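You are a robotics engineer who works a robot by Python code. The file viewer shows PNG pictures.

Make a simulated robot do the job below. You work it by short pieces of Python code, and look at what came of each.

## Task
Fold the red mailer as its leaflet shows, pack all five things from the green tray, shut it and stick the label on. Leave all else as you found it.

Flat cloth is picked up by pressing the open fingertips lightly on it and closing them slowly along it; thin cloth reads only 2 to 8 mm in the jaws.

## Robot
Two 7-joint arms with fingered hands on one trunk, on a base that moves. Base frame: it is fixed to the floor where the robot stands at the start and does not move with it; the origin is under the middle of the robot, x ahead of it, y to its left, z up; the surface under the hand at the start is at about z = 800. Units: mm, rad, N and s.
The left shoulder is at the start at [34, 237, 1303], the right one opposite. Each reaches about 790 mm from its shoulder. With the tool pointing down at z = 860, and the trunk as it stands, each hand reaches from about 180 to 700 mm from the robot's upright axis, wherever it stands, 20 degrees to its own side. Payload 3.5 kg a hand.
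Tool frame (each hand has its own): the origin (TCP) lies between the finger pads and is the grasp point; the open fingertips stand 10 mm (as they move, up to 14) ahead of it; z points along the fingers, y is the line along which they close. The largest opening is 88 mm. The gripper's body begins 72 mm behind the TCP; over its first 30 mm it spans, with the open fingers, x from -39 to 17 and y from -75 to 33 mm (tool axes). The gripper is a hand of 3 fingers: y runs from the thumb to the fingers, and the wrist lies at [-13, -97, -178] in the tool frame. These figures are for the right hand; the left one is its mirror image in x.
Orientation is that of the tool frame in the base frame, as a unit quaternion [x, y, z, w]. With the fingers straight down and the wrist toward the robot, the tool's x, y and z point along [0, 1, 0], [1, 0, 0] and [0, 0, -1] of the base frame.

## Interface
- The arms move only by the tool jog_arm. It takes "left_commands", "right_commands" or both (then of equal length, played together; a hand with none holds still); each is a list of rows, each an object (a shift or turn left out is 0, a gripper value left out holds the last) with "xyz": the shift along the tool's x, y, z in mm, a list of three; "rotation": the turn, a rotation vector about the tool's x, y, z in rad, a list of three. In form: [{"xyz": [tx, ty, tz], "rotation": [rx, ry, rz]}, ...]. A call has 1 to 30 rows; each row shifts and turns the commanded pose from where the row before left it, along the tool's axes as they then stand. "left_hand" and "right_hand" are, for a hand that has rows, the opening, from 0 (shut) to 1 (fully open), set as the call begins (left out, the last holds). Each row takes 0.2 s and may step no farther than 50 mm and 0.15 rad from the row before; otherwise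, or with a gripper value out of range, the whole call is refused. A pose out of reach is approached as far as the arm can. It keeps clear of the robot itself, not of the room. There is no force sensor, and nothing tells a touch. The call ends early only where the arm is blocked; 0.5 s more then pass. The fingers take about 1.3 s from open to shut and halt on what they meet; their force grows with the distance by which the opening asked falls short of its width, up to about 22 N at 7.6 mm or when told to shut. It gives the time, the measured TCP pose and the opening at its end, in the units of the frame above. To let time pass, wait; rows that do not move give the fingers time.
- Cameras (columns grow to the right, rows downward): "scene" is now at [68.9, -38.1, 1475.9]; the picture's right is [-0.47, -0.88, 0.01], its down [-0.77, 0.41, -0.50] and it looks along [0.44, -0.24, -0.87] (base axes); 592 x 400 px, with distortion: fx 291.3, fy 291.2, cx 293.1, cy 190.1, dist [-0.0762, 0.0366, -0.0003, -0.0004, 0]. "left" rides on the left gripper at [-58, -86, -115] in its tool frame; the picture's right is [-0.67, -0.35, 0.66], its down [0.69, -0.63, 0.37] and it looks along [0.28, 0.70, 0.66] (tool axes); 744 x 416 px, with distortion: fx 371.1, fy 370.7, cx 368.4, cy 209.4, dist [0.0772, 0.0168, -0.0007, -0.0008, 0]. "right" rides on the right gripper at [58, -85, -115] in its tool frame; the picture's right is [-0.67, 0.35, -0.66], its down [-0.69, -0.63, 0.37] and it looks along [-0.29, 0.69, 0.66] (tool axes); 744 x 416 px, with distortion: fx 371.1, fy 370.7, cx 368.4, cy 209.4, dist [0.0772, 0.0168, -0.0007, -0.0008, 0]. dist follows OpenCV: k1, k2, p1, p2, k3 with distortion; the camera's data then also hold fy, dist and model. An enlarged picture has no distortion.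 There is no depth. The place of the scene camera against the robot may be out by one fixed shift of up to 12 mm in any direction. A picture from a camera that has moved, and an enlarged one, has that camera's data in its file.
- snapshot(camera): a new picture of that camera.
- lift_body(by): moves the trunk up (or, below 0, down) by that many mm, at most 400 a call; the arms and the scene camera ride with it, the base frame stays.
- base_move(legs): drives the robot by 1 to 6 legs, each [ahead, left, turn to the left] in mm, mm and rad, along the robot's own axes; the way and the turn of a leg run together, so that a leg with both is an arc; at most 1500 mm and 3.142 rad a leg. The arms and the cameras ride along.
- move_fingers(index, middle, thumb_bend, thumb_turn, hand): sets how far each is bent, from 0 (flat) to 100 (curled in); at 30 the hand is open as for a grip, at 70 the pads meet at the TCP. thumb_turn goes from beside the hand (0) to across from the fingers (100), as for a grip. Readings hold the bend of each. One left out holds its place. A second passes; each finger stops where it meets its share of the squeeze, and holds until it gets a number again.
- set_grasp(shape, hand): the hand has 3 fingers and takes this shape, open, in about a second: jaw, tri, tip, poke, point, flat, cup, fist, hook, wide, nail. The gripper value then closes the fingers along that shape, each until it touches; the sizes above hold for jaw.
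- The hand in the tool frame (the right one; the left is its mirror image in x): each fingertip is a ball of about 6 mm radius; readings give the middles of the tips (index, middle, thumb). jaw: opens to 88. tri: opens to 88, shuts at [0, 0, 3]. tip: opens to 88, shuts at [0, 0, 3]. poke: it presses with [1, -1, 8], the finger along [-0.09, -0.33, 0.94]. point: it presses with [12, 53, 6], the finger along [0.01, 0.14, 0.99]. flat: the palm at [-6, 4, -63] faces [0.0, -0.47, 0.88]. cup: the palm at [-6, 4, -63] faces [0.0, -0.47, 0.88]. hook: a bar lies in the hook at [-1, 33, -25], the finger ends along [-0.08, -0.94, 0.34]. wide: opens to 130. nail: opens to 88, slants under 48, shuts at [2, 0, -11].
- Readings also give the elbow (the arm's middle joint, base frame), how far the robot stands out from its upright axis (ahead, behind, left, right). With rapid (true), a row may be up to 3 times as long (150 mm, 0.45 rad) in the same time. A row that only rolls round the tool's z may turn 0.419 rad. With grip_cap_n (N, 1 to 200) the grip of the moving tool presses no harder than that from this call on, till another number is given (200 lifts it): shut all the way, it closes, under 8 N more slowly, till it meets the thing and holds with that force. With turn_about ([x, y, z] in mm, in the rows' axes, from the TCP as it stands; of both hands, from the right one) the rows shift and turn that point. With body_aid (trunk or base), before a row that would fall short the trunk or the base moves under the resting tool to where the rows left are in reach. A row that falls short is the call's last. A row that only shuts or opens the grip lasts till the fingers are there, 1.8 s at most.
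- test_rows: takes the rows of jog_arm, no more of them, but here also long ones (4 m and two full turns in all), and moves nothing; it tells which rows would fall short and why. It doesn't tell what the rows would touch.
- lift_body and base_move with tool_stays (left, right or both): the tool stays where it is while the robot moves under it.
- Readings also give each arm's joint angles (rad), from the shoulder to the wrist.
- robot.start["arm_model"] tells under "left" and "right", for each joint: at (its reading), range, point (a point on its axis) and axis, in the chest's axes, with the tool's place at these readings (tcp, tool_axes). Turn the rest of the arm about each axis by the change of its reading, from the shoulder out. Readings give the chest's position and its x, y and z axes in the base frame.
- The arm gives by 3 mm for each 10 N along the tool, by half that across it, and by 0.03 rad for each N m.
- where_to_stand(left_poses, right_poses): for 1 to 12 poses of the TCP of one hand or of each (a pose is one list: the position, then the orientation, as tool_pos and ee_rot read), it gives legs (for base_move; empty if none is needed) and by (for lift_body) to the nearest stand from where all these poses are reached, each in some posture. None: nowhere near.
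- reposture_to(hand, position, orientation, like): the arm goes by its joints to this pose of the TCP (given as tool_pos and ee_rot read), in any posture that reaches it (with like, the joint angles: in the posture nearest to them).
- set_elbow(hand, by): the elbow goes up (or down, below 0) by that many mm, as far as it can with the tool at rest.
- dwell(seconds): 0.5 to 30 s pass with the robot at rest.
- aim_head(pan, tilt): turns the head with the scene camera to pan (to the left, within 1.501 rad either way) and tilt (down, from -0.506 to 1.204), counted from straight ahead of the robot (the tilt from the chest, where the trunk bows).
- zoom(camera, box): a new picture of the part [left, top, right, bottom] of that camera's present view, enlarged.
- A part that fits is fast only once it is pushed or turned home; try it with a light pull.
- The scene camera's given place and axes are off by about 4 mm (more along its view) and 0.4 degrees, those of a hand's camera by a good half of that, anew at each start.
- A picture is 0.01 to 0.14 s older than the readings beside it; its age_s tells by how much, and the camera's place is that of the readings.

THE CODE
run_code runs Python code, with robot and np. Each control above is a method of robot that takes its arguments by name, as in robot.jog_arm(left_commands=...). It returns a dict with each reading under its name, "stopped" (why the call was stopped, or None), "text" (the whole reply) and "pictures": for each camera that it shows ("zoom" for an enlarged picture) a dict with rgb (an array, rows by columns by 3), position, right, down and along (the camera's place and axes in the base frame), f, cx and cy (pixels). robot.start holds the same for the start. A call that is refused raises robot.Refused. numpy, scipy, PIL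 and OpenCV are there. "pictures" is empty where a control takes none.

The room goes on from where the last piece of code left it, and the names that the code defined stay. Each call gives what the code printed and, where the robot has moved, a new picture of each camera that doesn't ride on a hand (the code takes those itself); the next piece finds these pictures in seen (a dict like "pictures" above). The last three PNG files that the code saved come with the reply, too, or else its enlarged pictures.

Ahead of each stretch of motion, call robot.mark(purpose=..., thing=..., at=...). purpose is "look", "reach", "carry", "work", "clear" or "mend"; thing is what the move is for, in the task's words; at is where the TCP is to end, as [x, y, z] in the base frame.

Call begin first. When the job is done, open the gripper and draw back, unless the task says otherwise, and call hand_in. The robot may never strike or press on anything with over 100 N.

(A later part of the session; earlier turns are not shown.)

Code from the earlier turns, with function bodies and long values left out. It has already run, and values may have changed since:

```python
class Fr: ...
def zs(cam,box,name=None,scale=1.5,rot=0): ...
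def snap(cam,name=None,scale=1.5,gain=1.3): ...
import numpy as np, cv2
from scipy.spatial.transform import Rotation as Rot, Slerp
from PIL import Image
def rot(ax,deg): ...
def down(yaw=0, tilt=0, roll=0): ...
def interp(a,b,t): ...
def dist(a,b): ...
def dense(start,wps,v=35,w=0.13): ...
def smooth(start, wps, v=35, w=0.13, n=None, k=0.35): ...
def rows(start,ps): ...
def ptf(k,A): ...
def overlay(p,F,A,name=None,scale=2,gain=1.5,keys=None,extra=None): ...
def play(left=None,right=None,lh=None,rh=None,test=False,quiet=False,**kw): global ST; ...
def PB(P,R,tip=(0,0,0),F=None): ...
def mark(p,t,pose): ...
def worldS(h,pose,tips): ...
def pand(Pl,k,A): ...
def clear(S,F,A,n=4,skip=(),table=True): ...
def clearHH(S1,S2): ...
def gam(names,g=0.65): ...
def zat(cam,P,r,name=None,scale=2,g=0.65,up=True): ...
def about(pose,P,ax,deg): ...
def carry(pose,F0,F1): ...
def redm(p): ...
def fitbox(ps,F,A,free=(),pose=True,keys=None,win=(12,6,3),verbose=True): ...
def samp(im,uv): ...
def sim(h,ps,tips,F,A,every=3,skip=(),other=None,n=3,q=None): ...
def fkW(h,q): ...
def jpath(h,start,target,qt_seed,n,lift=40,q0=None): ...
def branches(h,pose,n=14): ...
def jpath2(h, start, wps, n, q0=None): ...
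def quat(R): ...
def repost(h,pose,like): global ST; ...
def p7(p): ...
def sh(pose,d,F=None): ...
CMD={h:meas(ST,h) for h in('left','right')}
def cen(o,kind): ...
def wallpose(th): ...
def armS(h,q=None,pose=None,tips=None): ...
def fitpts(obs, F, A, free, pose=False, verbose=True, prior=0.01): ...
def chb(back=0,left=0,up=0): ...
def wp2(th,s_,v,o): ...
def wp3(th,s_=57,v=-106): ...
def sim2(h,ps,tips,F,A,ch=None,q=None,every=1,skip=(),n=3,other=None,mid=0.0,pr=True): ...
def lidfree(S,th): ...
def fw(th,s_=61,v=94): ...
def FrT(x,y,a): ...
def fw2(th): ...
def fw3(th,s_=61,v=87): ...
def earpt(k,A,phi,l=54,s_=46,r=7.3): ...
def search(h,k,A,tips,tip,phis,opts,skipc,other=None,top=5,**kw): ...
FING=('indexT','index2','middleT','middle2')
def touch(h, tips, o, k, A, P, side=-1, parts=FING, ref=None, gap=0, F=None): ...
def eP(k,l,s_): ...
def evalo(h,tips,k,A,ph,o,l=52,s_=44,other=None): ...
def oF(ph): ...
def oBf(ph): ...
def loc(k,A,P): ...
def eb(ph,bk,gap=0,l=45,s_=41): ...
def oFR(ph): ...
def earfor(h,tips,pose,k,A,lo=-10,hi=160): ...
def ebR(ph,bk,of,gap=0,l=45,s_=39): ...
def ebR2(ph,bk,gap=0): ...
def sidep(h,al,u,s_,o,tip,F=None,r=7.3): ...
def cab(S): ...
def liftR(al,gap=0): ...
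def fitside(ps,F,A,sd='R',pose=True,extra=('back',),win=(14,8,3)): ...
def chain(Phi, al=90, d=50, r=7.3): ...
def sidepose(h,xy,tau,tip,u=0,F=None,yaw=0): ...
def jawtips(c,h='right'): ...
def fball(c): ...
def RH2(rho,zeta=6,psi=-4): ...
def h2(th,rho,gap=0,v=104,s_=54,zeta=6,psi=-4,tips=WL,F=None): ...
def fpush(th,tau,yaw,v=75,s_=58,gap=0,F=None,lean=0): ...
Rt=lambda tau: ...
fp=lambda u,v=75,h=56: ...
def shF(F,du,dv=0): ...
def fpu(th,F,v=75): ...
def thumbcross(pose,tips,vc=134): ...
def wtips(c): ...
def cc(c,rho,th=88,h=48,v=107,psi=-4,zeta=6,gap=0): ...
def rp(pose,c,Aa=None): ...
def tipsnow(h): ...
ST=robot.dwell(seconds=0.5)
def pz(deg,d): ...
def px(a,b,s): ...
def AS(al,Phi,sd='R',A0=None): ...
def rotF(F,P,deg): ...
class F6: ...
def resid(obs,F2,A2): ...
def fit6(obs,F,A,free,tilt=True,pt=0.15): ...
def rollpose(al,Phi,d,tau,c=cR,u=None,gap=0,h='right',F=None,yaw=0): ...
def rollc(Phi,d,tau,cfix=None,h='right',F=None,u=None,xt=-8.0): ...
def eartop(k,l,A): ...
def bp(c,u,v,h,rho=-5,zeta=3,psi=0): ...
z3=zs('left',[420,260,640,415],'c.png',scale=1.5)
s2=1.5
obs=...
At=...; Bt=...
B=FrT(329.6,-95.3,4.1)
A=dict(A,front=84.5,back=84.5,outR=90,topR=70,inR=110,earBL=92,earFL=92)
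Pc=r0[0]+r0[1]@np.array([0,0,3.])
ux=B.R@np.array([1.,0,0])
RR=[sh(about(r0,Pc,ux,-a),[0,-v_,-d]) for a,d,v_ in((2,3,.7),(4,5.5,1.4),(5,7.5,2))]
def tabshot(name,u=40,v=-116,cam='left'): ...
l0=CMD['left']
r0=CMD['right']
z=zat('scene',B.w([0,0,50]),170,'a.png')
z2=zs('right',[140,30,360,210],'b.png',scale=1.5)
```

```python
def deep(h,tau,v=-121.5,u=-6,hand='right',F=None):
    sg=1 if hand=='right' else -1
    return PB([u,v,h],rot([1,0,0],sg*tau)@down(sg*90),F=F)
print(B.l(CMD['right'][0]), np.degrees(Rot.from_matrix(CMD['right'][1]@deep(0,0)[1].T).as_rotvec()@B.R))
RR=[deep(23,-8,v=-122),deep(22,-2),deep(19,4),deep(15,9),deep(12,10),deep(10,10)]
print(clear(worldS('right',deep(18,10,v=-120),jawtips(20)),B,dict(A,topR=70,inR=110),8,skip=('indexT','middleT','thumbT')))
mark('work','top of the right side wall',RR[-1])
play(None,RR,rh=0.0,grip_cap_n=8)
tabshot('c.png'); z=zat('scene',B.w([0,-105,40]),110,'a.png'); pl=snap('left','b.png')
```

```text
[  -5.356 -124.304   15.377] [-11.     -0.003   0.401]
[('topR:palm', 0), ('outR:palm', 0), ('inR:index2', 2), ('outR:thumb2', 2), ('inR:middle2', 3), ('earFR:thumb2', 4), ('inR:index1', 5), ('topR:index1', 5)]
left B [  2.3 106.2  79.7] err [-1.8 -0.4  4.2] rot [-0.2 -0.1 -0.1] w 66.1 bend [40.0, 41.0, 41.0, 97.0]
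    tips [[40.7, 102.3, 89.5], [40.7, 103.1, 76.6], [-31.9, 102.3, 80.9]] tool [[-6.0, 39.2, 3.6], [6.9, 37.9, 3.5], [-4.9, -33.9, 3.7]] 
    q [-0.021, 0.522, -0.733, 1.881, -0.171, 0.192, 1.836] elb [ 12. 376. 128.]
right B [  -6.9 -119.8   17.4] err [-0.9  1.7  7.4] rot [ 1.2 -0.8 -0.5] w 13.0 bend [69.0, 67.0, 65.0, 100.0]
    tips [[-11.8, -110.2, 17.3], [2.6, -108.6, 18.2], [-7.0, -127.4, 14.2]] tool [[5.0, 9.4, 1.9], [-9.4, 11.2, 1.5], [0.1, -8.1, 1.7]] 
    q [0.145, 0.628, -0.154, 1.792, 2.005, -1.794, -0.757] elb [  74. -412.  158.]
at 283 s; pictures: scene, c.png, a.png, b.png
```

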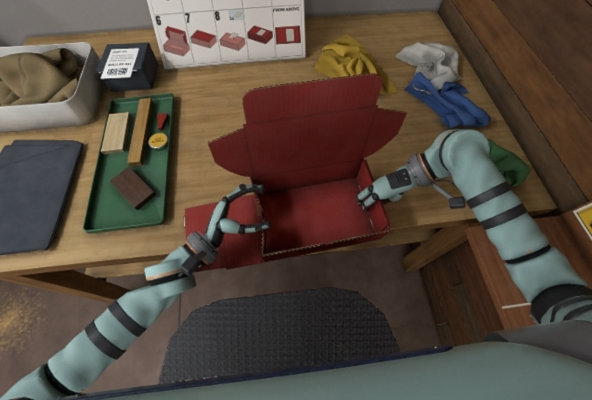

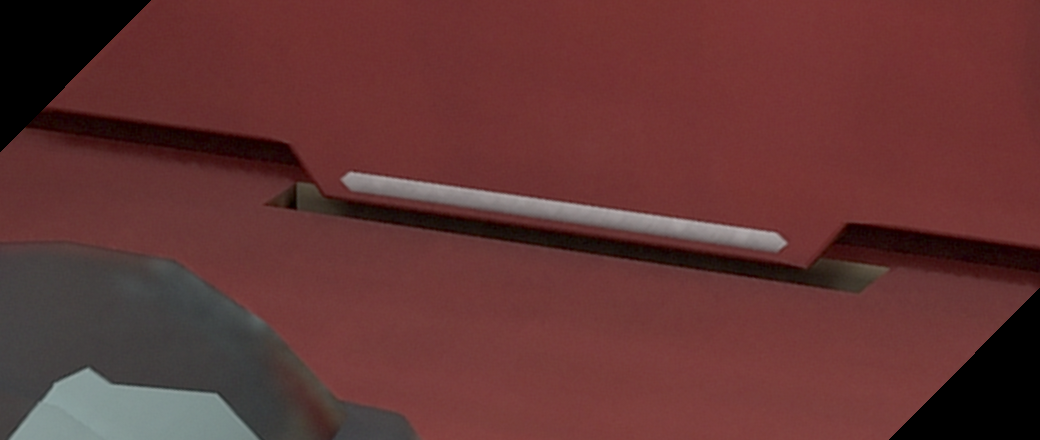

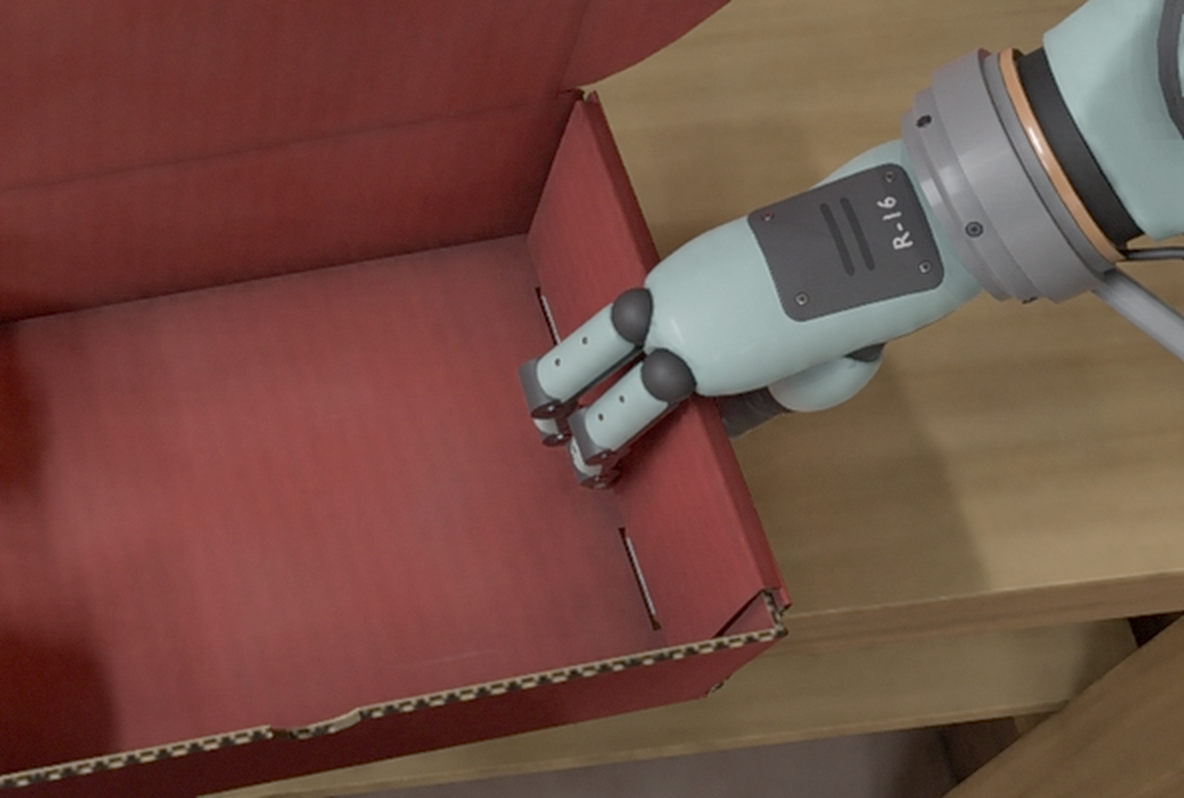

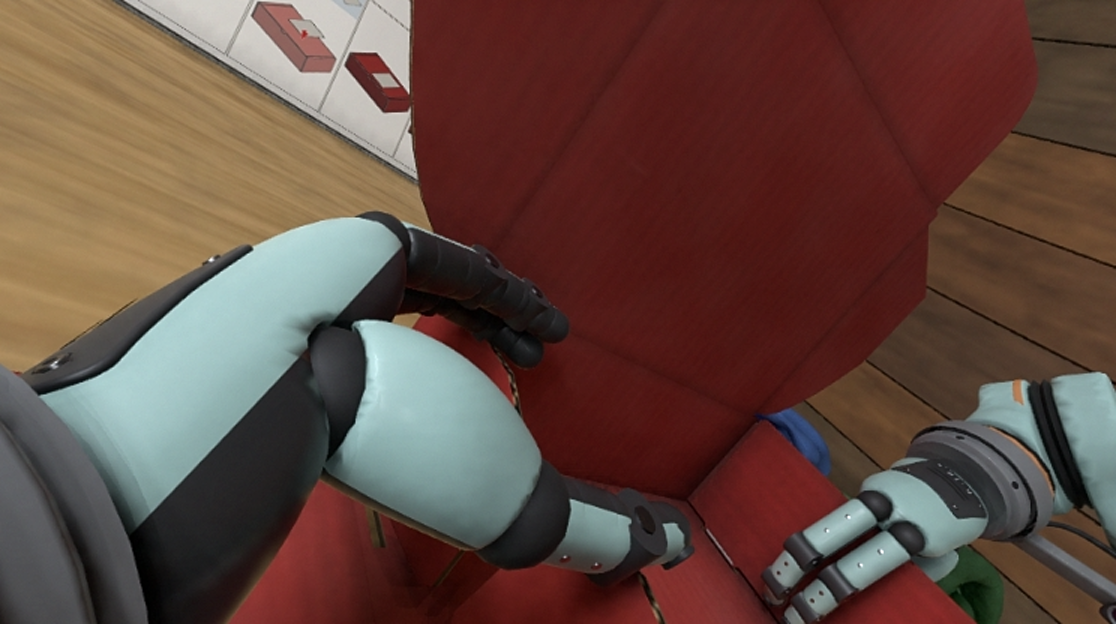

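```python
RR=[deep(6,10,v=-122),deep(3,10,v=-122.5),deep(0,10,v=-123)]
play(None,RR)
tabshot('c.png'); z=zat('scene',B.w([0,-105,40]),110,'a.png')
```

```text
left B [  3.1 107.   80. ] err [-1.   0.3  4.5] rot [-0.3 -0.2 -0. ] w 66.2 bend [40.0, 41.0, 41.0, 97.0]
    tips [[41.5, 103.1, 89.9], [42.5, 104.8, 77.2], [-31.1, 103.0, 81.2]] tool [[-6.0, 39.2, 3.6], [6.8, 38.9, 2.5], [-4.9, -33.9, 3.7]] 
    q [-0.021, 0.52, -0.733, 1.876, -0.173, 0.195, 1.836] elb [ 12. 375. 131.]
right B [  -6.4 -119.7   14. ] err [-0.4  3.3 14. ] rot [ 1.2 -0.9 -0.5] w 12.7 bend [68.0, 67.0, 65.0, 100.0]
    tips [[-11.3, -110.1, 13.9], [3.1, -108.5, 14.9], [-6.5, -127.3, 10.8]] tool [[5.0, 9.4, 1.9], [-9.4, 11.2, 1.5], [0.1, -8.1, 1.7]] 
    q [0.145, 0.609, -0.143, 1.773, 2.0, -1.806, -0.77] elb [  73. -405.  155.]
at 284 s; pictures: scene, c.png, a.png
```

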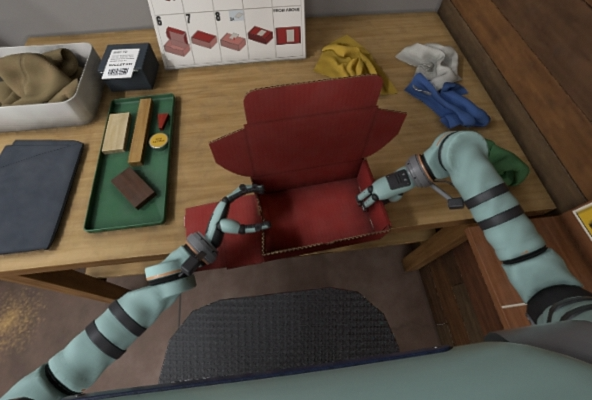

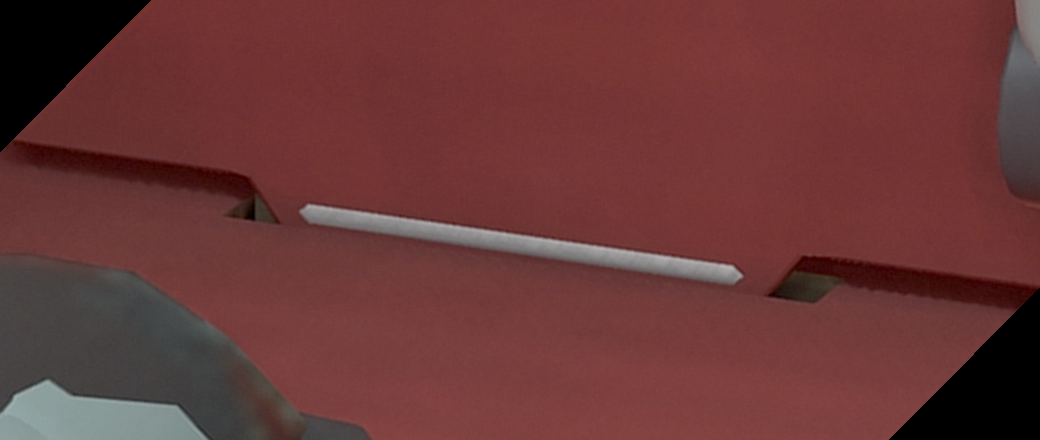

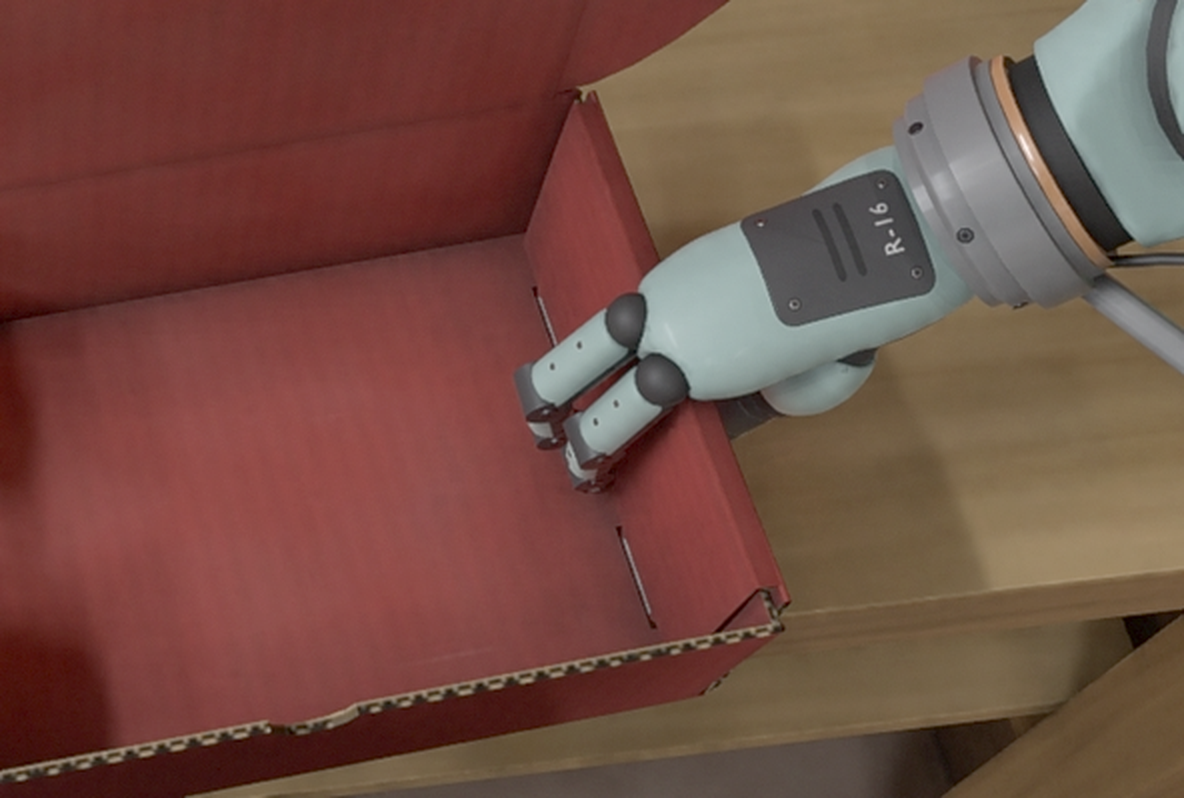

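```python
print([l for l in ST['text'].split('\n') if not any(l.startswith(k) for k in('left','right','time','trunk','robot','stands','chest','head'))])
RR=[deep(-2.5,11,v=-123.5),deep(-5,12,v=-124)]
play(None,RR)
print([l for l in ST['text'].split('\n') if not any(l.startswith(k) for k in('left','right','time','trunk','robot','stands','chest','head'))])
tabshot('c.png'); z2=zs('right',[100,0,380,230],'b.png',scale=1.5); gam('b')
```

```text
[]
left B [  1.8 109.   79.7] err [-2.2  2.3  4.2] rot [-0.3 -0.2 -0. ] w 66.3 bend [40.0, 40.0, 41.0, 97.0]
    tips [[40.2, 105.2, 89.6], [41.3, 106.9, 76.9], [-32.2, 104.0, 80.4]] tool [[-6.0, 39.2, 3.6], [6.8, 38.9, 2.5], [-4.5, -33.8, 4.7]] 
    q [-0.021, 0.52, -0.733, 1.876, -0.173, 0.195, 1.836] elb [ 12. 375. 131.]
right B [  -5.5 -120.    13.2] err [ 0.5  4.  18.2] rot [ 0.4 -0.9 -0.7] w 12.9 bend [69.0, 67.0, 65.0, 100.0]
    tips [[-10.0, -110.7, 13.4], [4.0, -108.8, 14.3], [-5.6, -127.5, 9.8]] tool [[4.6, 9.1, 1.7], [-9.4, 11.2, 1.5], [0.1, -8.1, 1.7]] 
    q [0.143, 0.606, -0.138, 1.754, 2.016, -1.803, -0.791] elb [  71. -405.  154.]
[]
at 286 s; pictures: scene, c.png, b.png
```

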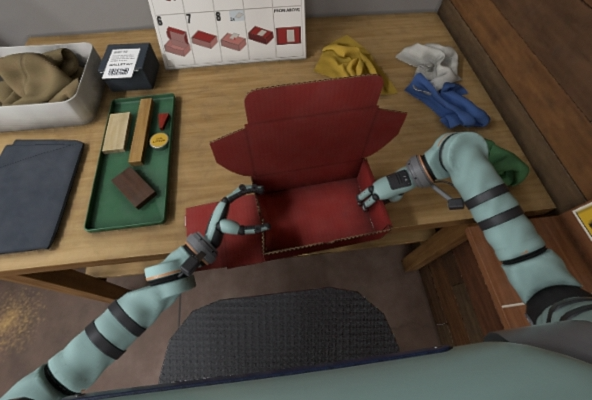

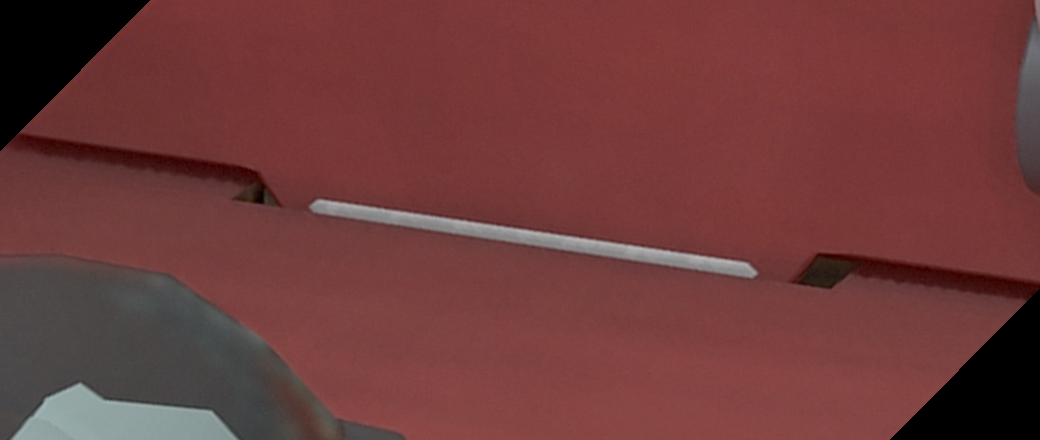

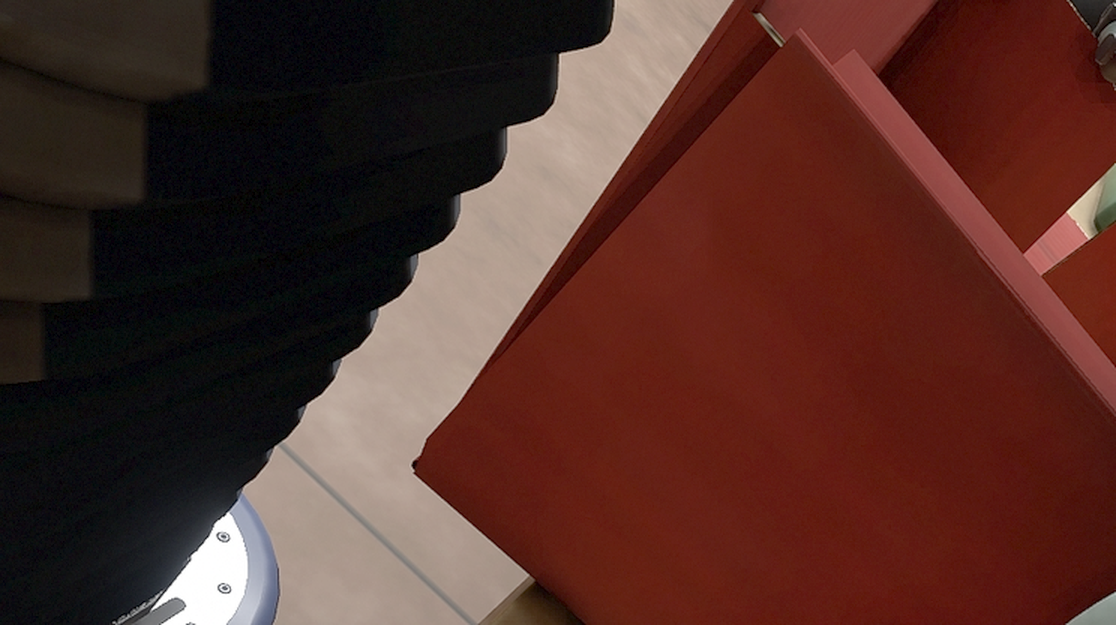

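```python
RR=[deep(5,11,v=-122.5),deep(13,10,v=-121.5),deep(16,10,v=-121)]
play(None,RR,quiet=True)
play(None,[RR[-1]]*2,rh=0.33)
tabshot('c.png'); z=zat('scene',B.w([0,-105,40]),110,'a.png')
```

```text
left B [  3.1 107.6  78.6] err [-1.   0.9  3.1] rot [-0.3 -0.3 -0.4] w 66.4 bend [41.0, 41.0, 39.0, 97.0]
    tips [[39.9, 103.4, 88.0], [41.1, 105.2, 75.3], [-34.4, 104.4, 77.8]] tool [[-5.7, 37.6, 3.7], [7.2, 37.5, 2.5], [-3.3, -37.3, 3.2]] 
    q [-0.024, 0.522, -0.733, 1.88, -0.175, 0.197, 1.833] elb [ 14. 375. 132.]
right B [  -4.1 -119.    20.8] err [1.9 2.  4.8] rot [ 1.3 -0.7 -0.5] w 28.8 bend [57.0, 58.0, 58.0, 100.0]
    tips [[-8.7, -98.0, 22.2], [5.2, -98.5, 22.2], [-5.1, -140.0, 12.5]] tool [[4.8, 20.8, 2.7], [-9.1, 20.4, 2.8], [1.0, -22.3, 4.0]] 
    q [0.148, 0.628, -0.152, 1.794, 2.012, -1.799, -0.749] elb [  74. -414.  160.]
at 289 s; pictures: scene, c.png, a.png
```

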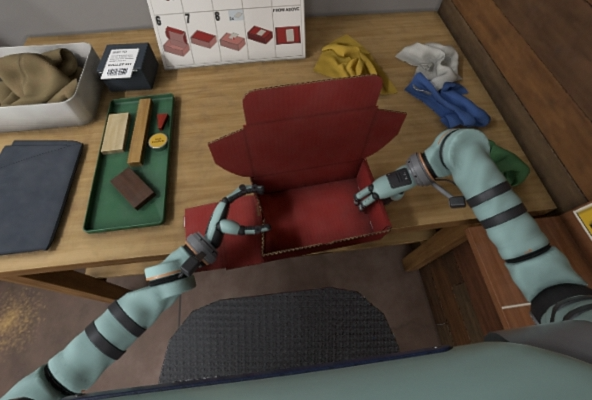

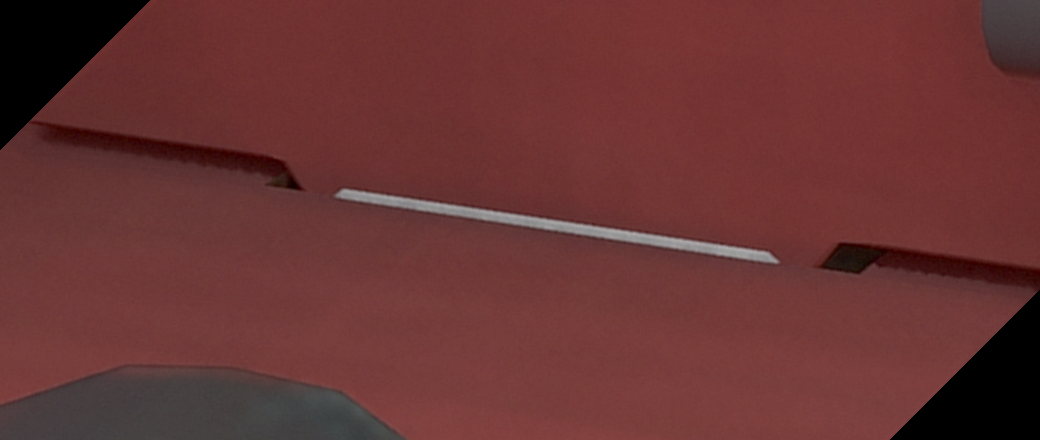

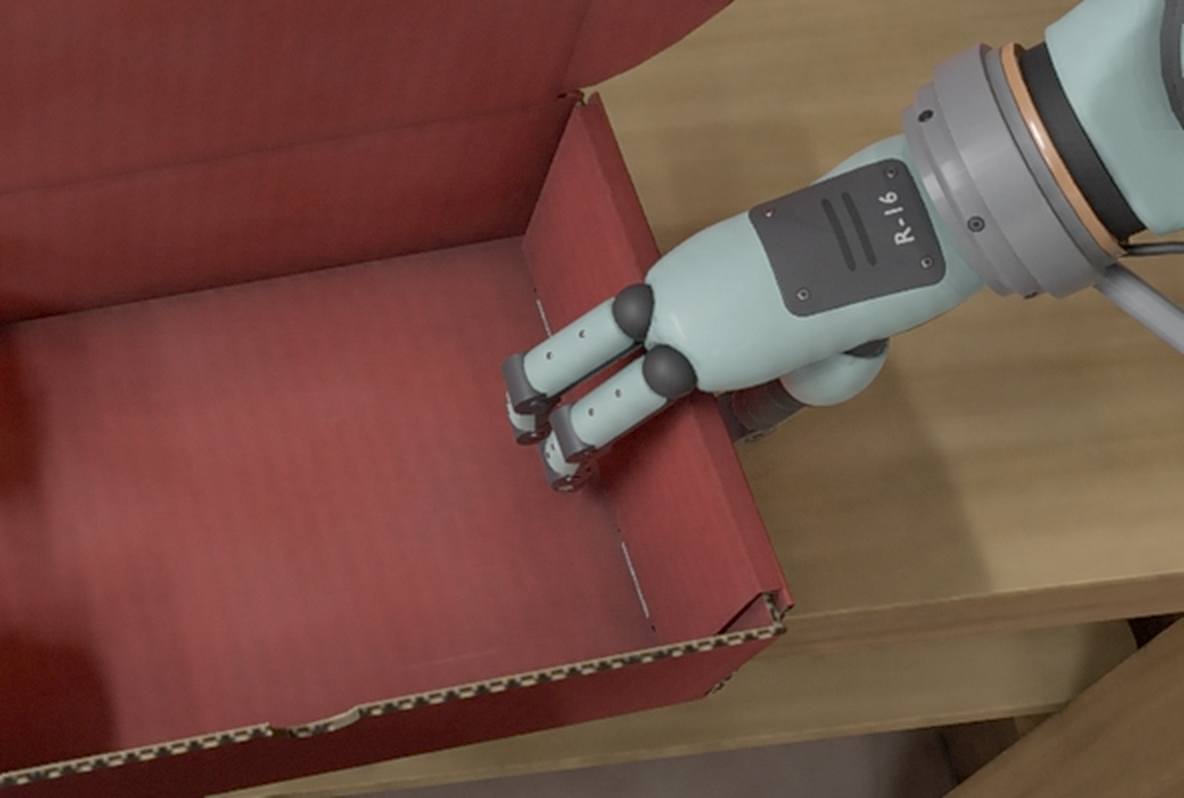

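```python
p=zs('scene',[170,30,490,300]); pl=snap('left')
A=dict(A,topR=90,inR=90,outR=90,back=86,front=84)
B1,A1=fitbox([p,pl],B,A,free=('back','lid'),pose=True,keys=['outL','topL','inL','lid','flap','wingL','wingR'],win=(12,6,3))
B=B1; A=dict(A,back=83,front=83,earBL=77,earFL=78,lid=-2)
cL=68; JL=jawtips(cL,'left'); fbl=fball(cL)
def lpose(al,Phi,d,tau,u,yaw=0,c=cL,gap=0,F=None):
    # finger ball on the arc; pushed back until no finger sphere is inside the panel
    Aa=AS(al,Phi,'L')
    for g in np.arange(0,40,0.5):
        p_=sidepose('left',chain(Phi,al,d,7.3+g),tau,fball(c),u=u,F=F,yaw=yaw)
        S=[s for s in worldS('left',p_,jawtips(c,'left')) if s[2] in FING]; Pl=(F or B).l(np.array([s[0] for s in S])); r=np.array([s[1] for s in S])
        Rk,tk=ptf('inL',Aa); Q=(Pl-tk)@Rk
        over=(Q[:,1]<278+r)
        dd=np.where(Q[:,1]<278,-Q[:,2],np.where(Q[:,2]<0,np.hypot(Q[:,1]-278,Q[:,2]),Q[:,1]-278))-1.1-r
        if dd.min()>=gap-0.3: break
    return p_
st0=lpose(0,0,76,52,-57,yaw=12,gap=6)
print(B.l(st0[0]+st0[1]@fbl))
seq=[(0,0,67,52,-57,12,3),(9,0,66,52,-57,12,0),(19,1,65,51,-57,11,0),(30,2,63,49,-55,9,0),(41,3,61,46,-48,7,0),(52,5,59,43,-40,5,0),(63,7,58,41,-31,3,0),(74,9,57,39,-23,1,0),(84,12,56,38,-16,0,0),(90,19,55,37,-12,0,0),(90,32,54,37,-10,0,0),(90,46,53,36,-10,0,0),(90,59,52,33,-10,0,0),(90,71,51,29,-10,0,0),(90,82,51,24,-10,0,0),(90,93,50,20,-10,0,0),(90,104,49,17,-10,0,0)]
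LL=[lpose(a,b,c,d,u_,yaw=y,gap=g) for a,b,c,d,u_,y,g in seq]; AsL=[AS(s_[0],s_[1],'L') for s_ in seq]
for p_,s_ in zip(LL,seq): print(s_[:2],B.l(p_[0]+p_[1]@fbl).round(0),end='; ')
l0=CMD['left']
m1=sh(l0,[0,3,14]); m2=sh(interp(l0,st0,0.35),[-12,25,45]); m3=sh(interp(l0,st0,0.8),[-25,45,25]); pre=sh(st0,[-8,16,0])
LP=smooth(l0,[m1,m2,m3,pre,st0],v=38,w=0.14); print(len(LP))
q,_=sim2('left',LP,JL,B,A,every=1,n=2)
q,_=sim2('left',LL,JL,B,AsL,q=q,every=2,skip=FING,n=3)
```

```text
fit n 241 med 0.8 TB [329.2 -93.9] ang 4.34 {'back': np.float64(86.6), 'lid': np.float64(2.1)}
[-57.  279.5 -20.7]
(0, 0) [-57. 270. -27.]; (9, 0) [-57. 271.   5.]; (19, 1) [-57. 266.  34.]; (30, 2) [-55. 253.  63.]; (41, 3) [-48. 236.  88.]; (52, 5) [-40. 212. 109.]; (63, 7) [-31. 186. 125.]; (74, 9) [-23. 159. 134.]; (84, 12) [-16. 133. 138.]; (90, 19) [-12. 112. 136.]; (90, 32) [-10. 100. 132.]; (90, 46) [-10.  89. 124.]; (90, 59) [-10.  80. 115.]; (90, 71) [-10.  74. 105.]; (90, 82) [-10.  70.  95.]; (90, 93) [-10.  68.  85.]; (90, 104) [-10.  69.  75.]; 13
0 [-0.02  0.56 -0.73  1.91 -0.18  0.19  1.83] e0/0 elb [ 11. 386. 135.] wr [216. 193.  74.] [('earBL:middle2', 2), ('earFL:thumb2', 3)] 
1 [-0.05  0.63 -0.7   1.93 -0.24  0.29  1.76] e0/0 elb [  5. 405. 146.] wr [212. 220.  72.] [('earFL:thumbT', -2), ('earBL:middleT', 8)] 
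2 [-0.08  0.69 -0.67  1.93 -0.31  0.4   1.68] e0/0 elb [ -2. 421. 158.] wr [208. 246.  70.] [('earBL:middleT', 18), ('earFL:thumbT', 23)] 
3 [-0.11  0.74 -0.63  1.92 -0.38  0.51  1.58] e0/0 elb [-10. 434. 168.] wr [205. 272.  68.] [('earBL:middleT', 35), ('earFL:middleT', 41)] 
4 [-0.14  0.78 -0.59  1.89 -0.44  0.64  1.47] e0/0 elb [-18. 443. 177.] wr [201. 296.  63.] [('inL:thumbT', 43), ('topL:thumbT', 43)] 
5 [-0.17  0.81 -0.56  1.85 -0.51  0.76  1.34] e0/0 elb [-24. 450. 184.] wr [198. 320.  55.] [('inL:thumbT', 28), ('inL:thumb2', 31)] 
6 [-0.19  0.83 -0.53  1.8  -0.57  0.89  1.2 ] e0/0 elb [-29. 454. 190.] wr [194. 343.  46.] [('inL:thumbT', 12), ('inL:thumb2', 16)] 
7 [-0.21  0.84 -0.51  1.74 -0.63  1.01  1.06] e0/0 elb [-32. 458. 194.] wr [190. 366.  37.] [('inL:thumbT', 1), ('inL:thumb2', 9)] 
8 [-0.21  0.85 -0.49  1.68 -0.69  1.12  0.91] e0/0 elb [-34. 461. 198.] wr [186. 387.  28.] [('inL:thumbT', 24), ('inL:middleT', 27)] 
9 [-0.21  0.86 -0.48  1.61 -0.75  1.22  0.75] e0/0 elb [-33. 461. 198.] wr [183. 403.  18.] [('inL:middleT', 14), ('inL:indexT', 17)] 
10 [-0.18  0.84 -0.49  1.53 -0.82  1.29  0.61] e0/0 elb [-26. 458. 193.] wr [186. 411.   5.] [('inL:middleT', 8), ('inL:indexT', 9)] 
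11 [-0.15  0.81 -0.51  1.45 -0.88  1.33  0.47] e0/0 elb [-17. 452. 185.] wr [192. 413.  -8.] [('inL:middle2', 17), ('inL:index2', 18)] 
12 [-0.12  0.79 -0.52  1.45 -0.89  1.3   0.48] e0/0 elb [-12. 446. 180.] wr [200. 401. -10.] [('inL:middle2', 8), ('inL:index2', 8)] 
0 [-0.11  0.76 -0.53  1.44 -0.9   1.29  0.48] e0/0 elb [ -9. 440. 174.] wr [200. 392. -16.] [('table:palm', 13), ('inL:index1', 17), ('table:middle1', 20)] 
2 [-0.18  0.89 -0.47  1.72 -0.86  1.13  0.68] e0/0 elb [-24. 468. 204.] wr [205. 388.  49.] [('inL:index1', 23), ('inL:middle1', 26), ('table:thumbT', 34)] 
4 [-0.11  1.02 -0.49  1.98 -0.9   0.9   1.  ] e0/0 elb [  2. 493. 232.] wr [232. 359. 122.] [('inL:index1', 22), ('inL:middle1', 26), ('table:thumbT', 42)] 
6 [ 0.15  1.09 -0.65  2.11 -1.01  0.7   1.39] e0/0 elb [ 65. 500. 247.] wr [269. 308. 179.] [('inL:index1', 23), ('inL:middle1', 27), ('inL:thumbT', 63)] 
8 [ 0.43  1.04 -0.85  2.12 -1.16  0.57  1.69] e0/0 elb [131. 482. 251.] wr [299. 254. 203.] [('inL:index1', 31), ('inL:middle1', 34), ('inL:thumbT', 50)] 
10 [ 0.55  0.97 -0.97  2.09 -1.27  0.49  1.85] e0/0 elb [162. 464. 246.] wr [308. 221. 201.] [('earFL:thumbT', 26), ('inL:thumbT', 27), ('topL:thumbT', 27)] 
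12 [ 0.69  0.95 -1.13  2.07 -1.43  0.39  2.09] e0/0 elb [192. 451. 257.] wr [310. 195. 199.] [('outL:thumbT', 7), ('topL:thumbT', 7), ('earFL:thumbT', 8)] 
14 [ 0.91  0.93 -1.35  2.08 -1.87  0.35  2.65] e0/0 elb [234. 435. 289.] wr [312. 170. 211.] [('earFL:thumbT', -1), ('outL:thumbT', 1), ('topL:thumbT', 4)] 
16 [ 0.93  0.89 -1.35  2.07 -2.09  0.5   2.81] e0/0 elb [244. 422. 286.] wr [313. 153. 214.] [('earFL:thumb2', -5), ('earFL:thumbT', -4), ('outL:thumbT', 3)]
at 289 s; pictures: 782_zoom.png
```

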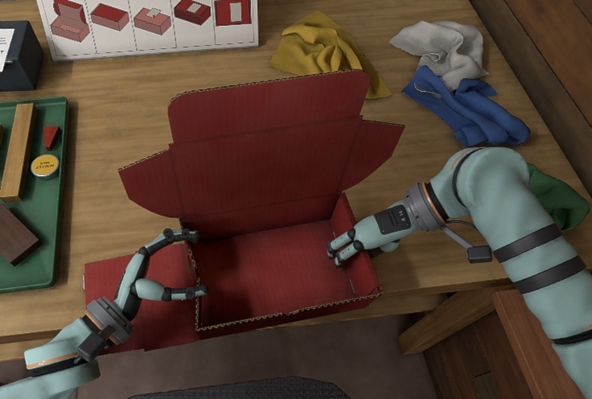

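```python
def rollcL(Phi,d,tau,u=-10,xt=-7.5,F=None): return rollc(Phi,d,tau,h='left',u=u,xt=xt,F=F)
fin=[rollcL(122,48,13)[0],rollcL(150,45,8)[0],rollcL(175,43,8)[0],deep(14,10,v=120,u=-10,hand='left')]
for p_ in (LL[0],LL[6],LL[-1],fin[1],fin[3]):
    print([ (q.round(2).tolist(),e.tolist()) for q,e in branches('left',p_)])
m1=sh(l0,[0,2,18]); m2=sh(interp(l0,st0,0.3),[-14,22,55]); m3=sh(interp(l0,st0,0.75),[-40,42,38]); pre=sh(st0,[-10,16,2])
LP=smooth(l0,[m1,m2,m3,pre,st0],v=38,w=0.14); print(len(LP))
q,_=sim2('left',LP,JL,B,A,every=1,n=1)
q,_=sim2('left',LL+dense(LL[-1],fin),JL,B,A,q=q,every=3,n=0,mid=0.05)
allp=LP+LL+fin
s=robot.test_rows(left_commands=rows(CMD['left'],LP[::2]+[LP[-1]]+LL+fin)); print(s['text'])
```

```text
[([-0.22, 0.41, -0.06, 1.43, 2.57, -1.64, -1.53], [-45.0, 362.0, 130.0]), ([0.31, 1.04, -1.34, 1.45, -0.07, 1.2, -0.04], [89.0, 484.0, 232.0]), ([-0.03, 0.87, -0.74, 1.44, -0.65, 1.22, 0.36], [14.0, 461.0, 192.0])]
[([-0.03, 0.78, -0.32, 2.1, 2.21, -1.07, -1.02], [18.0, 448.0, 179.0]), ([0.75, 1.33, -1.44, 2.13, 0.11, 0.51, 0.47], [153.0, 512.0, 345.0]), ([0.28, 1.19, -0.84, 2.12, -0.72, 0.58, 1.2], [90.0, 511.0, 278.0])]
[([0.62, 0.76, -0.97, 2.06, 1.43, -0.87, -0.2], [191.0, 413.0, 213.0]), ([1.3, 0.89, -1.77, 2.07, 0.68, -0.18, 0.56], [290.0, 399.0, 361.0]), ([1.41, 0.86, -1.91, 2.07, -0.1, -0.14, 1.39], [303.0, 384.0, 385.0]), ([0.62, 0.76, -0.98, 2.06, -2.17, 0.86, 2.49], [192.0, 413.0, 214.0])]
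[([0.68, 0.73, -1.05, 2.02, 1.35, -0.98, -0.05], [206.0, 402.0, 217.0]), ([1.28, 0.83, -1.75, 2.03, 0.98, -0.38, 0.38], [295.0, 386.0, 349.0]), ([1.54, 0.74, -2.06, 2.02, 0.07, -0.22, 1.37], [322.0, 344.0, 406.0]), ([0.65, 0.71, -1.01, 2.02, -2.34, 1.03, 2.53], [199.0, 399.0, 209.0])]
[([0.58, 0.72, -1.02, 1.95, 1.37, -0.91, -0.24], [182.0, 406.0, 200.0]), ([1.22, 0.82, -1.8, 1.96, 0.84, -0.25, 0.37], [288.0, 389.0, 333.0]), ([1.4, 0.77, -2.01, 1.95, -0.05, -0.17, 1.35], [311.0, 363.0, 368.0]), ([0.59, 0.73, -1.04, 1.95, -2.25, 0.89, 2.44], [185.0, 407.0, 203.0])]
13
0 [-0.02  0.56 -0.73  1.93 -0.17  0.16  1.84] e0/0 elb [ 12. 385. 135.] wr [216. 191.  78.] [('earBL:middle2', 6)] 
1 [-0.05  0.63 -0.7   1.96 -0.23  0.25  1.78] e0/0 elb [  5. 406. 147.] wr [211. 218.  80.] [('earFL:thumbT', 4)] 
2 [-0.08  0.7  -0.67  1.97 -0.3   0.36  1.7 ] e0/0 elb [ -3. 424. 160.] wr [206. 244.  81.] [('earFL:thumbT', 22)] 
3 [-0.12  0.76 -0.63  1.97 -0.36  0.47  1.6 ] e0/0 elb [-13. 438. 172.] wr [201. 270.  80.] [('earBL:middleT', 41)] 
4 [-0.16  0.8  -0.59  1.95 -0.43  0.6   1.49] e0/0 elb [-22. 447. 182.] wr [196. 294.  73.] [('inL:thumbT', 54)] 
5 [-0.2   0.82 -0.55  1.9  -0.5   0.73  1.36] e0/0 elb [-31. 453. 189.] wr [190. 318.  65.] [('inL:thumbT', 38)] 
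6 [-0.23  0.84 -0.52  1.86 -0.56  0.86  1.22] e0/0 elb [-39. 458. 196.] wr [183. 341.  55.] [('inL:thumbT', 24)] 
7 [-0.25  0.86 -0.49  1.8  -0.63  0.98  1.07] e0/0 elb [-44. 461. 201.] wr [177. 363.  47.] [('inL:thumbT', 16)] 
8 [-0.26  0.87 -0.47  1.74 -0.69  1.09  0.92] e0/0 elb [-46. 463. 204.] wr [173. 383.  37.] [('inL:thumbT', 26)] 
9 [-0.25  0.86 -0.47  1.66 -0.75  1.19  0.77] e0/0 elb [-43. 463. 202.] wr [174. 398.  25.] [('inL:middleT', 19)] 
10 [-0.21  0.84 -0.48  1.56 -0.82  1.27  0.62] e0/0 elb [-32. 458. 195.] wr [181. 407.   9.] [('inL:middleT', 6)] 
11 [-0.16  0.81 -0.5   1.46 -0.89  1.33  0.47] e0/0 elb [-19. 452. 186.] wr [190. 412.  -7.] [('inL:middle2', 16)] 
12 [-0.13  0.79 -0.52  1.45 -0.9   1.3   0.49] e0/0 elb [-12. 446. 179.] wr [200. 401. -10.] [('inL:middle2', 8)] 
0 [-0.09  0.8  -0.59  1.44 -0.83  1.26  0.45] e0/0 elb [ -3. 447. 179.] wr [200. 392. -16.] [] 
3 [-0.08  1.08 -0.64  1.87 -0.63  0.94  0.67] e0/0 elb [  9. 500. 242.] wr [216. 376.  86.] [] 
6 [ 0.32  1.22 -0.89  2.12 -0.64  0.56  1.14] e0/0 elb [ 97. 512. 285.] wr [269. 308. 179.] [] 
9 [ 0.76  1.11 -1.24  2.12 -0.68  0.31  1.45] e0/0 elb [189. 478. 300.] wr [305. 232. 205.] [] 
12 [ 0.97  1.01 -1.48  2.08 -0.56  0.13  1.46] e0/0 elb [234. 448. 313.] wr [310. 195. 199.] [] 
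15 [ 1.36  0.9  -1.85  2.08 -0.16 -0.11  1.39] e0/0 elb [294. 397. 375.] wr [313. 160. 214.] [] 
18 [ 1.5   0.76 -2.01  2.03  0.29 -0.22  1.13] e0/0 elb [319. 352. 397.] wr [314. 136. 208.] [] 
20 [ 1.33  0.79 -1.94  1.96  0.35 -0.18  0.9 ] e0/0 elb [303. 373. 355.] wr [313. 152. 172.] [] 
every row is in reach
left fingertips at the last pose, as now bent (base frame): [[296.0, -81.0, 815.0], [308.0, -83.0, 816.0], [309.0, -8.0, 803.0]]
at 289 s; pictures: scene
```

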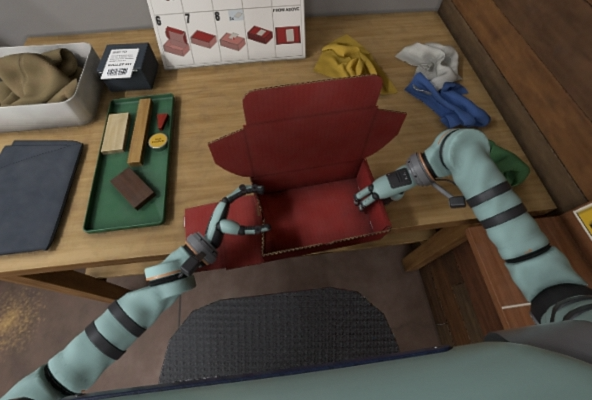

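```python
pre=sh(st0,[-15,21,2])
LP=smooth(l0,[m1,m2,m3,pre,st0,LL[0]],v=38,w=0.14); print(len(LP))
q,S_=sim2('left',LP,JL,B,A,pr=False); print([clear(s_,B,A,1)[0][1] for s_ in S_])
r0=CMD['right']; vR=B.l(r0[0])[1]; uR_=B.l(r0[0])[0]; print(vR,uR_)
RP=[deep(h_,9,v=-122.5,u=uR_) for h_ in(14,11,8,5,3)]
mark('reach','left side wall of the red mailer',LP[-1])
play(LP,RP,lh=(cL-13)/131,rh=0.0,grip_cap_n=200)
A=dict(A)
p=zs('scene',[130,60,490,340]); overlay(p,B,A,'a.png',scale=2); pl=snap('left'); overlay(pl,B,A,'b.png',scale=1.5,keys=['inL','outL'])
```

```text
13
[6, 4, 25, 43, 51, 35, 21, 17, 31, 14, 12, 11, 5]
-122.4311420930673 -6.229964476892033
left B [-63.8 296.6 -50.3] err [-1.4  0.8 -0.9] rot [-0.4  0.1 -0.4] w 53.7 bend [45.0, 46.0, 46.0, 100.0]
    tips [[-64.7, 272.8, -25.7], [-49.9, 275.9, -26.0], [-67.6, 315.4, -78.1]] tool [[-5.7, 33.6, 3.3], [9.4, 33.3, 3.4], [0.2, -33.7, 1.8]] 
    q [-0.113, 0.771, -0.541, 1.433, -0.888, 1.302, 0.466] elb [ -9. 440. 176.]
right B [  -5.7 -120.    14.2] err [ 0.6  2.5 11.2] rot [ 1.6 -1.1 -0.8] w 2.9 bend [68.0, 68.0, 67.0, 100.0]
    tips [[-10.8, -111.9, 10.8], [4.4, -111.9, 12.6], [-6.1, -127.3, 11.0]] tool [[5.3, 7.3, 4.7], [-9.9, 7.8, 3.3], [0.4, -7.8, 1.8]] 
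    q [0.147, 0.62, -0.157, 1.787, 1.984, -1.792, -0.763] elb [  73. -408.  155.]
at 292 s; pictures: scene, a.png, b.png
```

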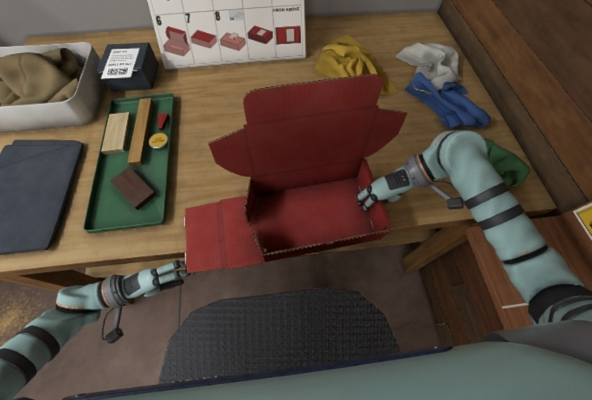

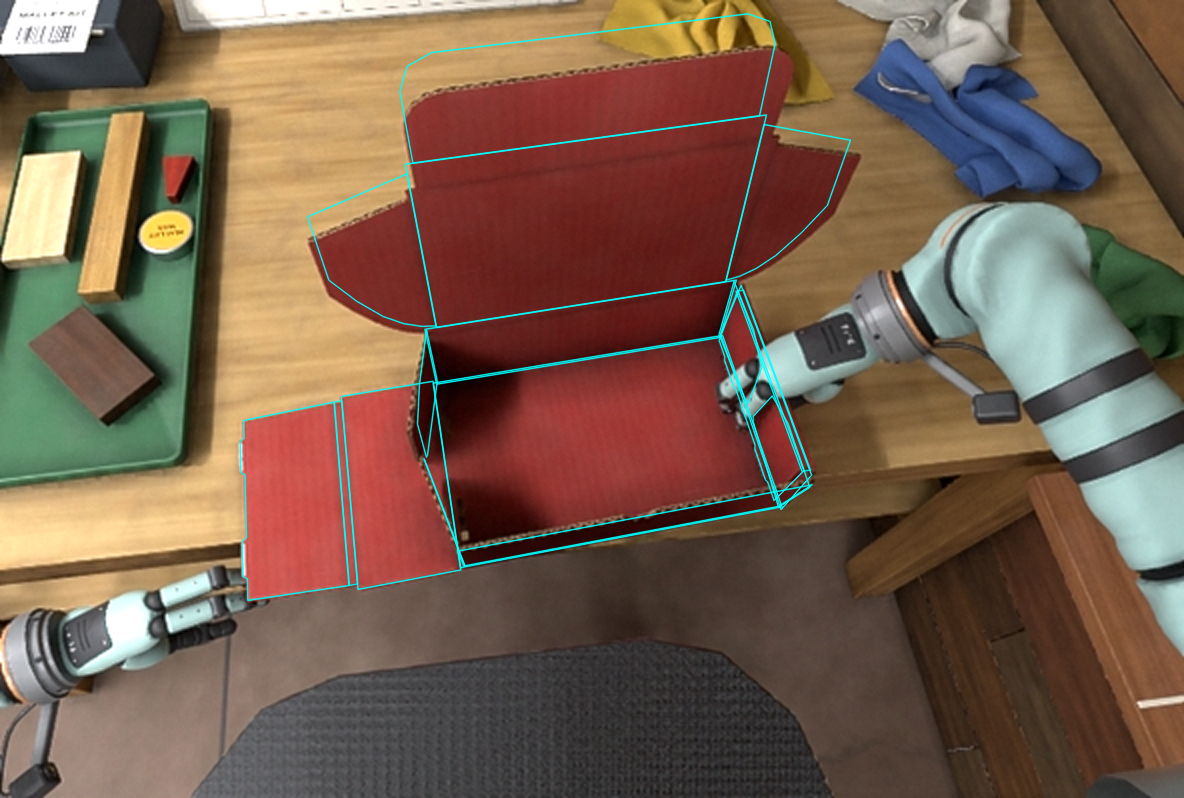

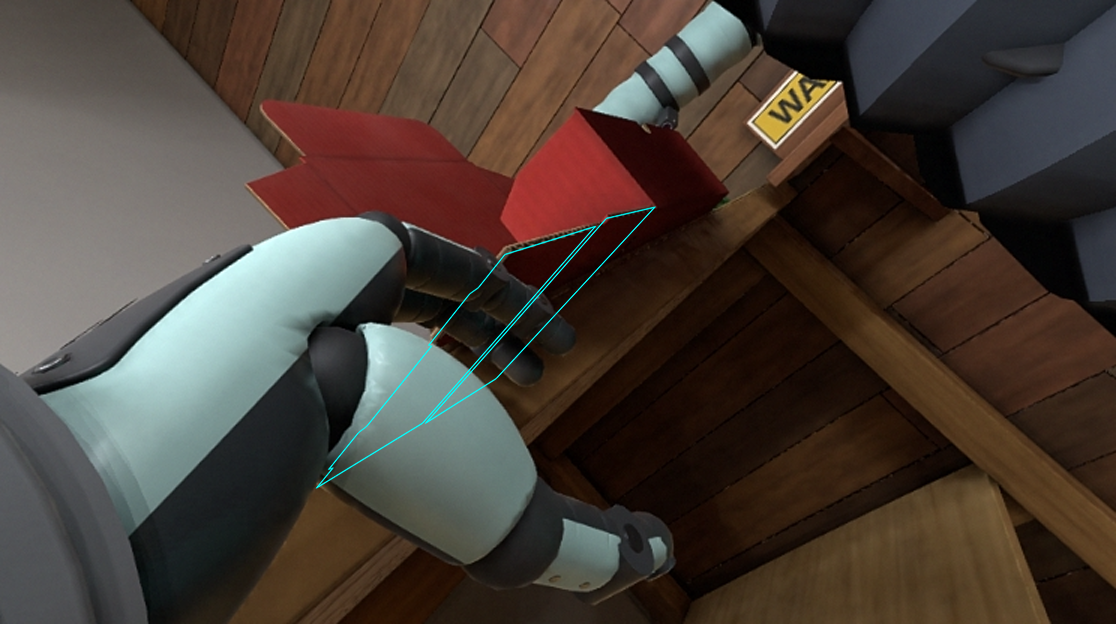

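```python
seq=[(2,0,60,52,-57,12,0),(10,0,59,52,-57,12,0),(19,1,59,51,-57,11,0),(30,2,58,49,-55,9,0),(41,3,58,46,-48,7,0),(52,5,57,43,-40,5,0),(63,7,57,41,-31,3,0),(74,9,56,39,-23,1,0),(83,12,56,38,-16,0,0),(89,19,55,37,-12,0,0),(90,32,54,37,-10,0,0),(90,46,53,36,-10,0,0),(90,59,52,33,-10,0,0),(90,71,51,29,-10,0,0),(90,82,51,24,-10,0,0),(90,93,50,20,-10,0,0),(90,104,49,17,-10,0,0)]
LL=[lpose(a,b,c,d,u_,yaw=y,gap=g) for a,b,c,d,u_,y,g in seq]; AsL=[AS(s_[0],s_[1],'L') for s_ in seq]
print([ (round(dist(a,b)[0]),round(dist(a,b)[1],2)) for a,b in zip([CMD['left']]+LL,LL)])
print([clear(worldS('left',p_,JL),B,A_,1,skip=FING)[0] for p_,A_ in zip(LL[:5],AsL)])
mark('work','left side wall of the red mailer',LL[11])
play(LL[:12],None)
A=dict(AsL[11],back=85,front=84.5,lid=0,earBL=90,earFL=90)
p=zs('scene',[170,30,490,300]); overlay(p,B,A,'a.png',scale=2); pl=snap('left'); overlay(pl,B,A,'b.png',scale=1.5,keys=['inL','outL','front'])
```

```text
[(6, np.float64(0.0)), (26, np.float64(0.0)), (28, np.float64(0.02)), (34, np.float64(0.05)), (32, np.float64(0.06)), (33, np.float64(0.06)), (32, np.float64(0.05)), (29, np.float64(0.05)), (25, np.float64(0.02)), (21, np.float64(0.02)), (15, np.float64(0.0)), (13, np.float64(0.02)), (11, np.float64(0.05)), (9, np.float64(0.07)), (8, np.float64(0.09)), (8, np.float64(0.07)), (8, np.float64(0.05))]
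[('inL:index1', 11), ('inL:index1', 14), ('inL:index1', 17), ('inL:index1', 19), ('inL:index1', 19)]
left B [-11.9 120.6 109.4] err [-1.9  0.8 -0.5] rot [-0.1 -0.1 -0.2] w 57.7 bend [45.0, 45.0, 43.0, 100.0]
    tips [[-17.8, 91.5, 126.5], [-4.0, 91.9, 126.7], [-10.7, 145.5, 87.6]] tool [[-5.7, 33.6, 3.3], [8.1, 33.3, 2.9], [1.1, -33.0, 2.9]] 
    q [0.56, 0.949, -0.99, 2.091, -1.354, 0.473, 1.93] elb [166. 458. 242.]
right B [  -5.3 -120.1   14.2] err [ 0.9  2.4 11.2] rot [ 1.4 -0.9 -0.3] w 3.0 bend [68.0, 69.0, 67.0, 100.0]
    tips [[-10.5, -112.0, 10.8], [3.5, -112.4, 12.7], [-5.7, -127.4, 11.0]] tool [[5.3, 7.3, 4.7], [-8.8, 7.3, 3.0], [0.4, -7.8, 1.8]] 
    q [0.15, 0.621, -0.161, 1.785, 1.988, -1.796, -0.764] elb [  72. -412.  155.]
at 295 s; pictures: scene, a.png, b.png
```

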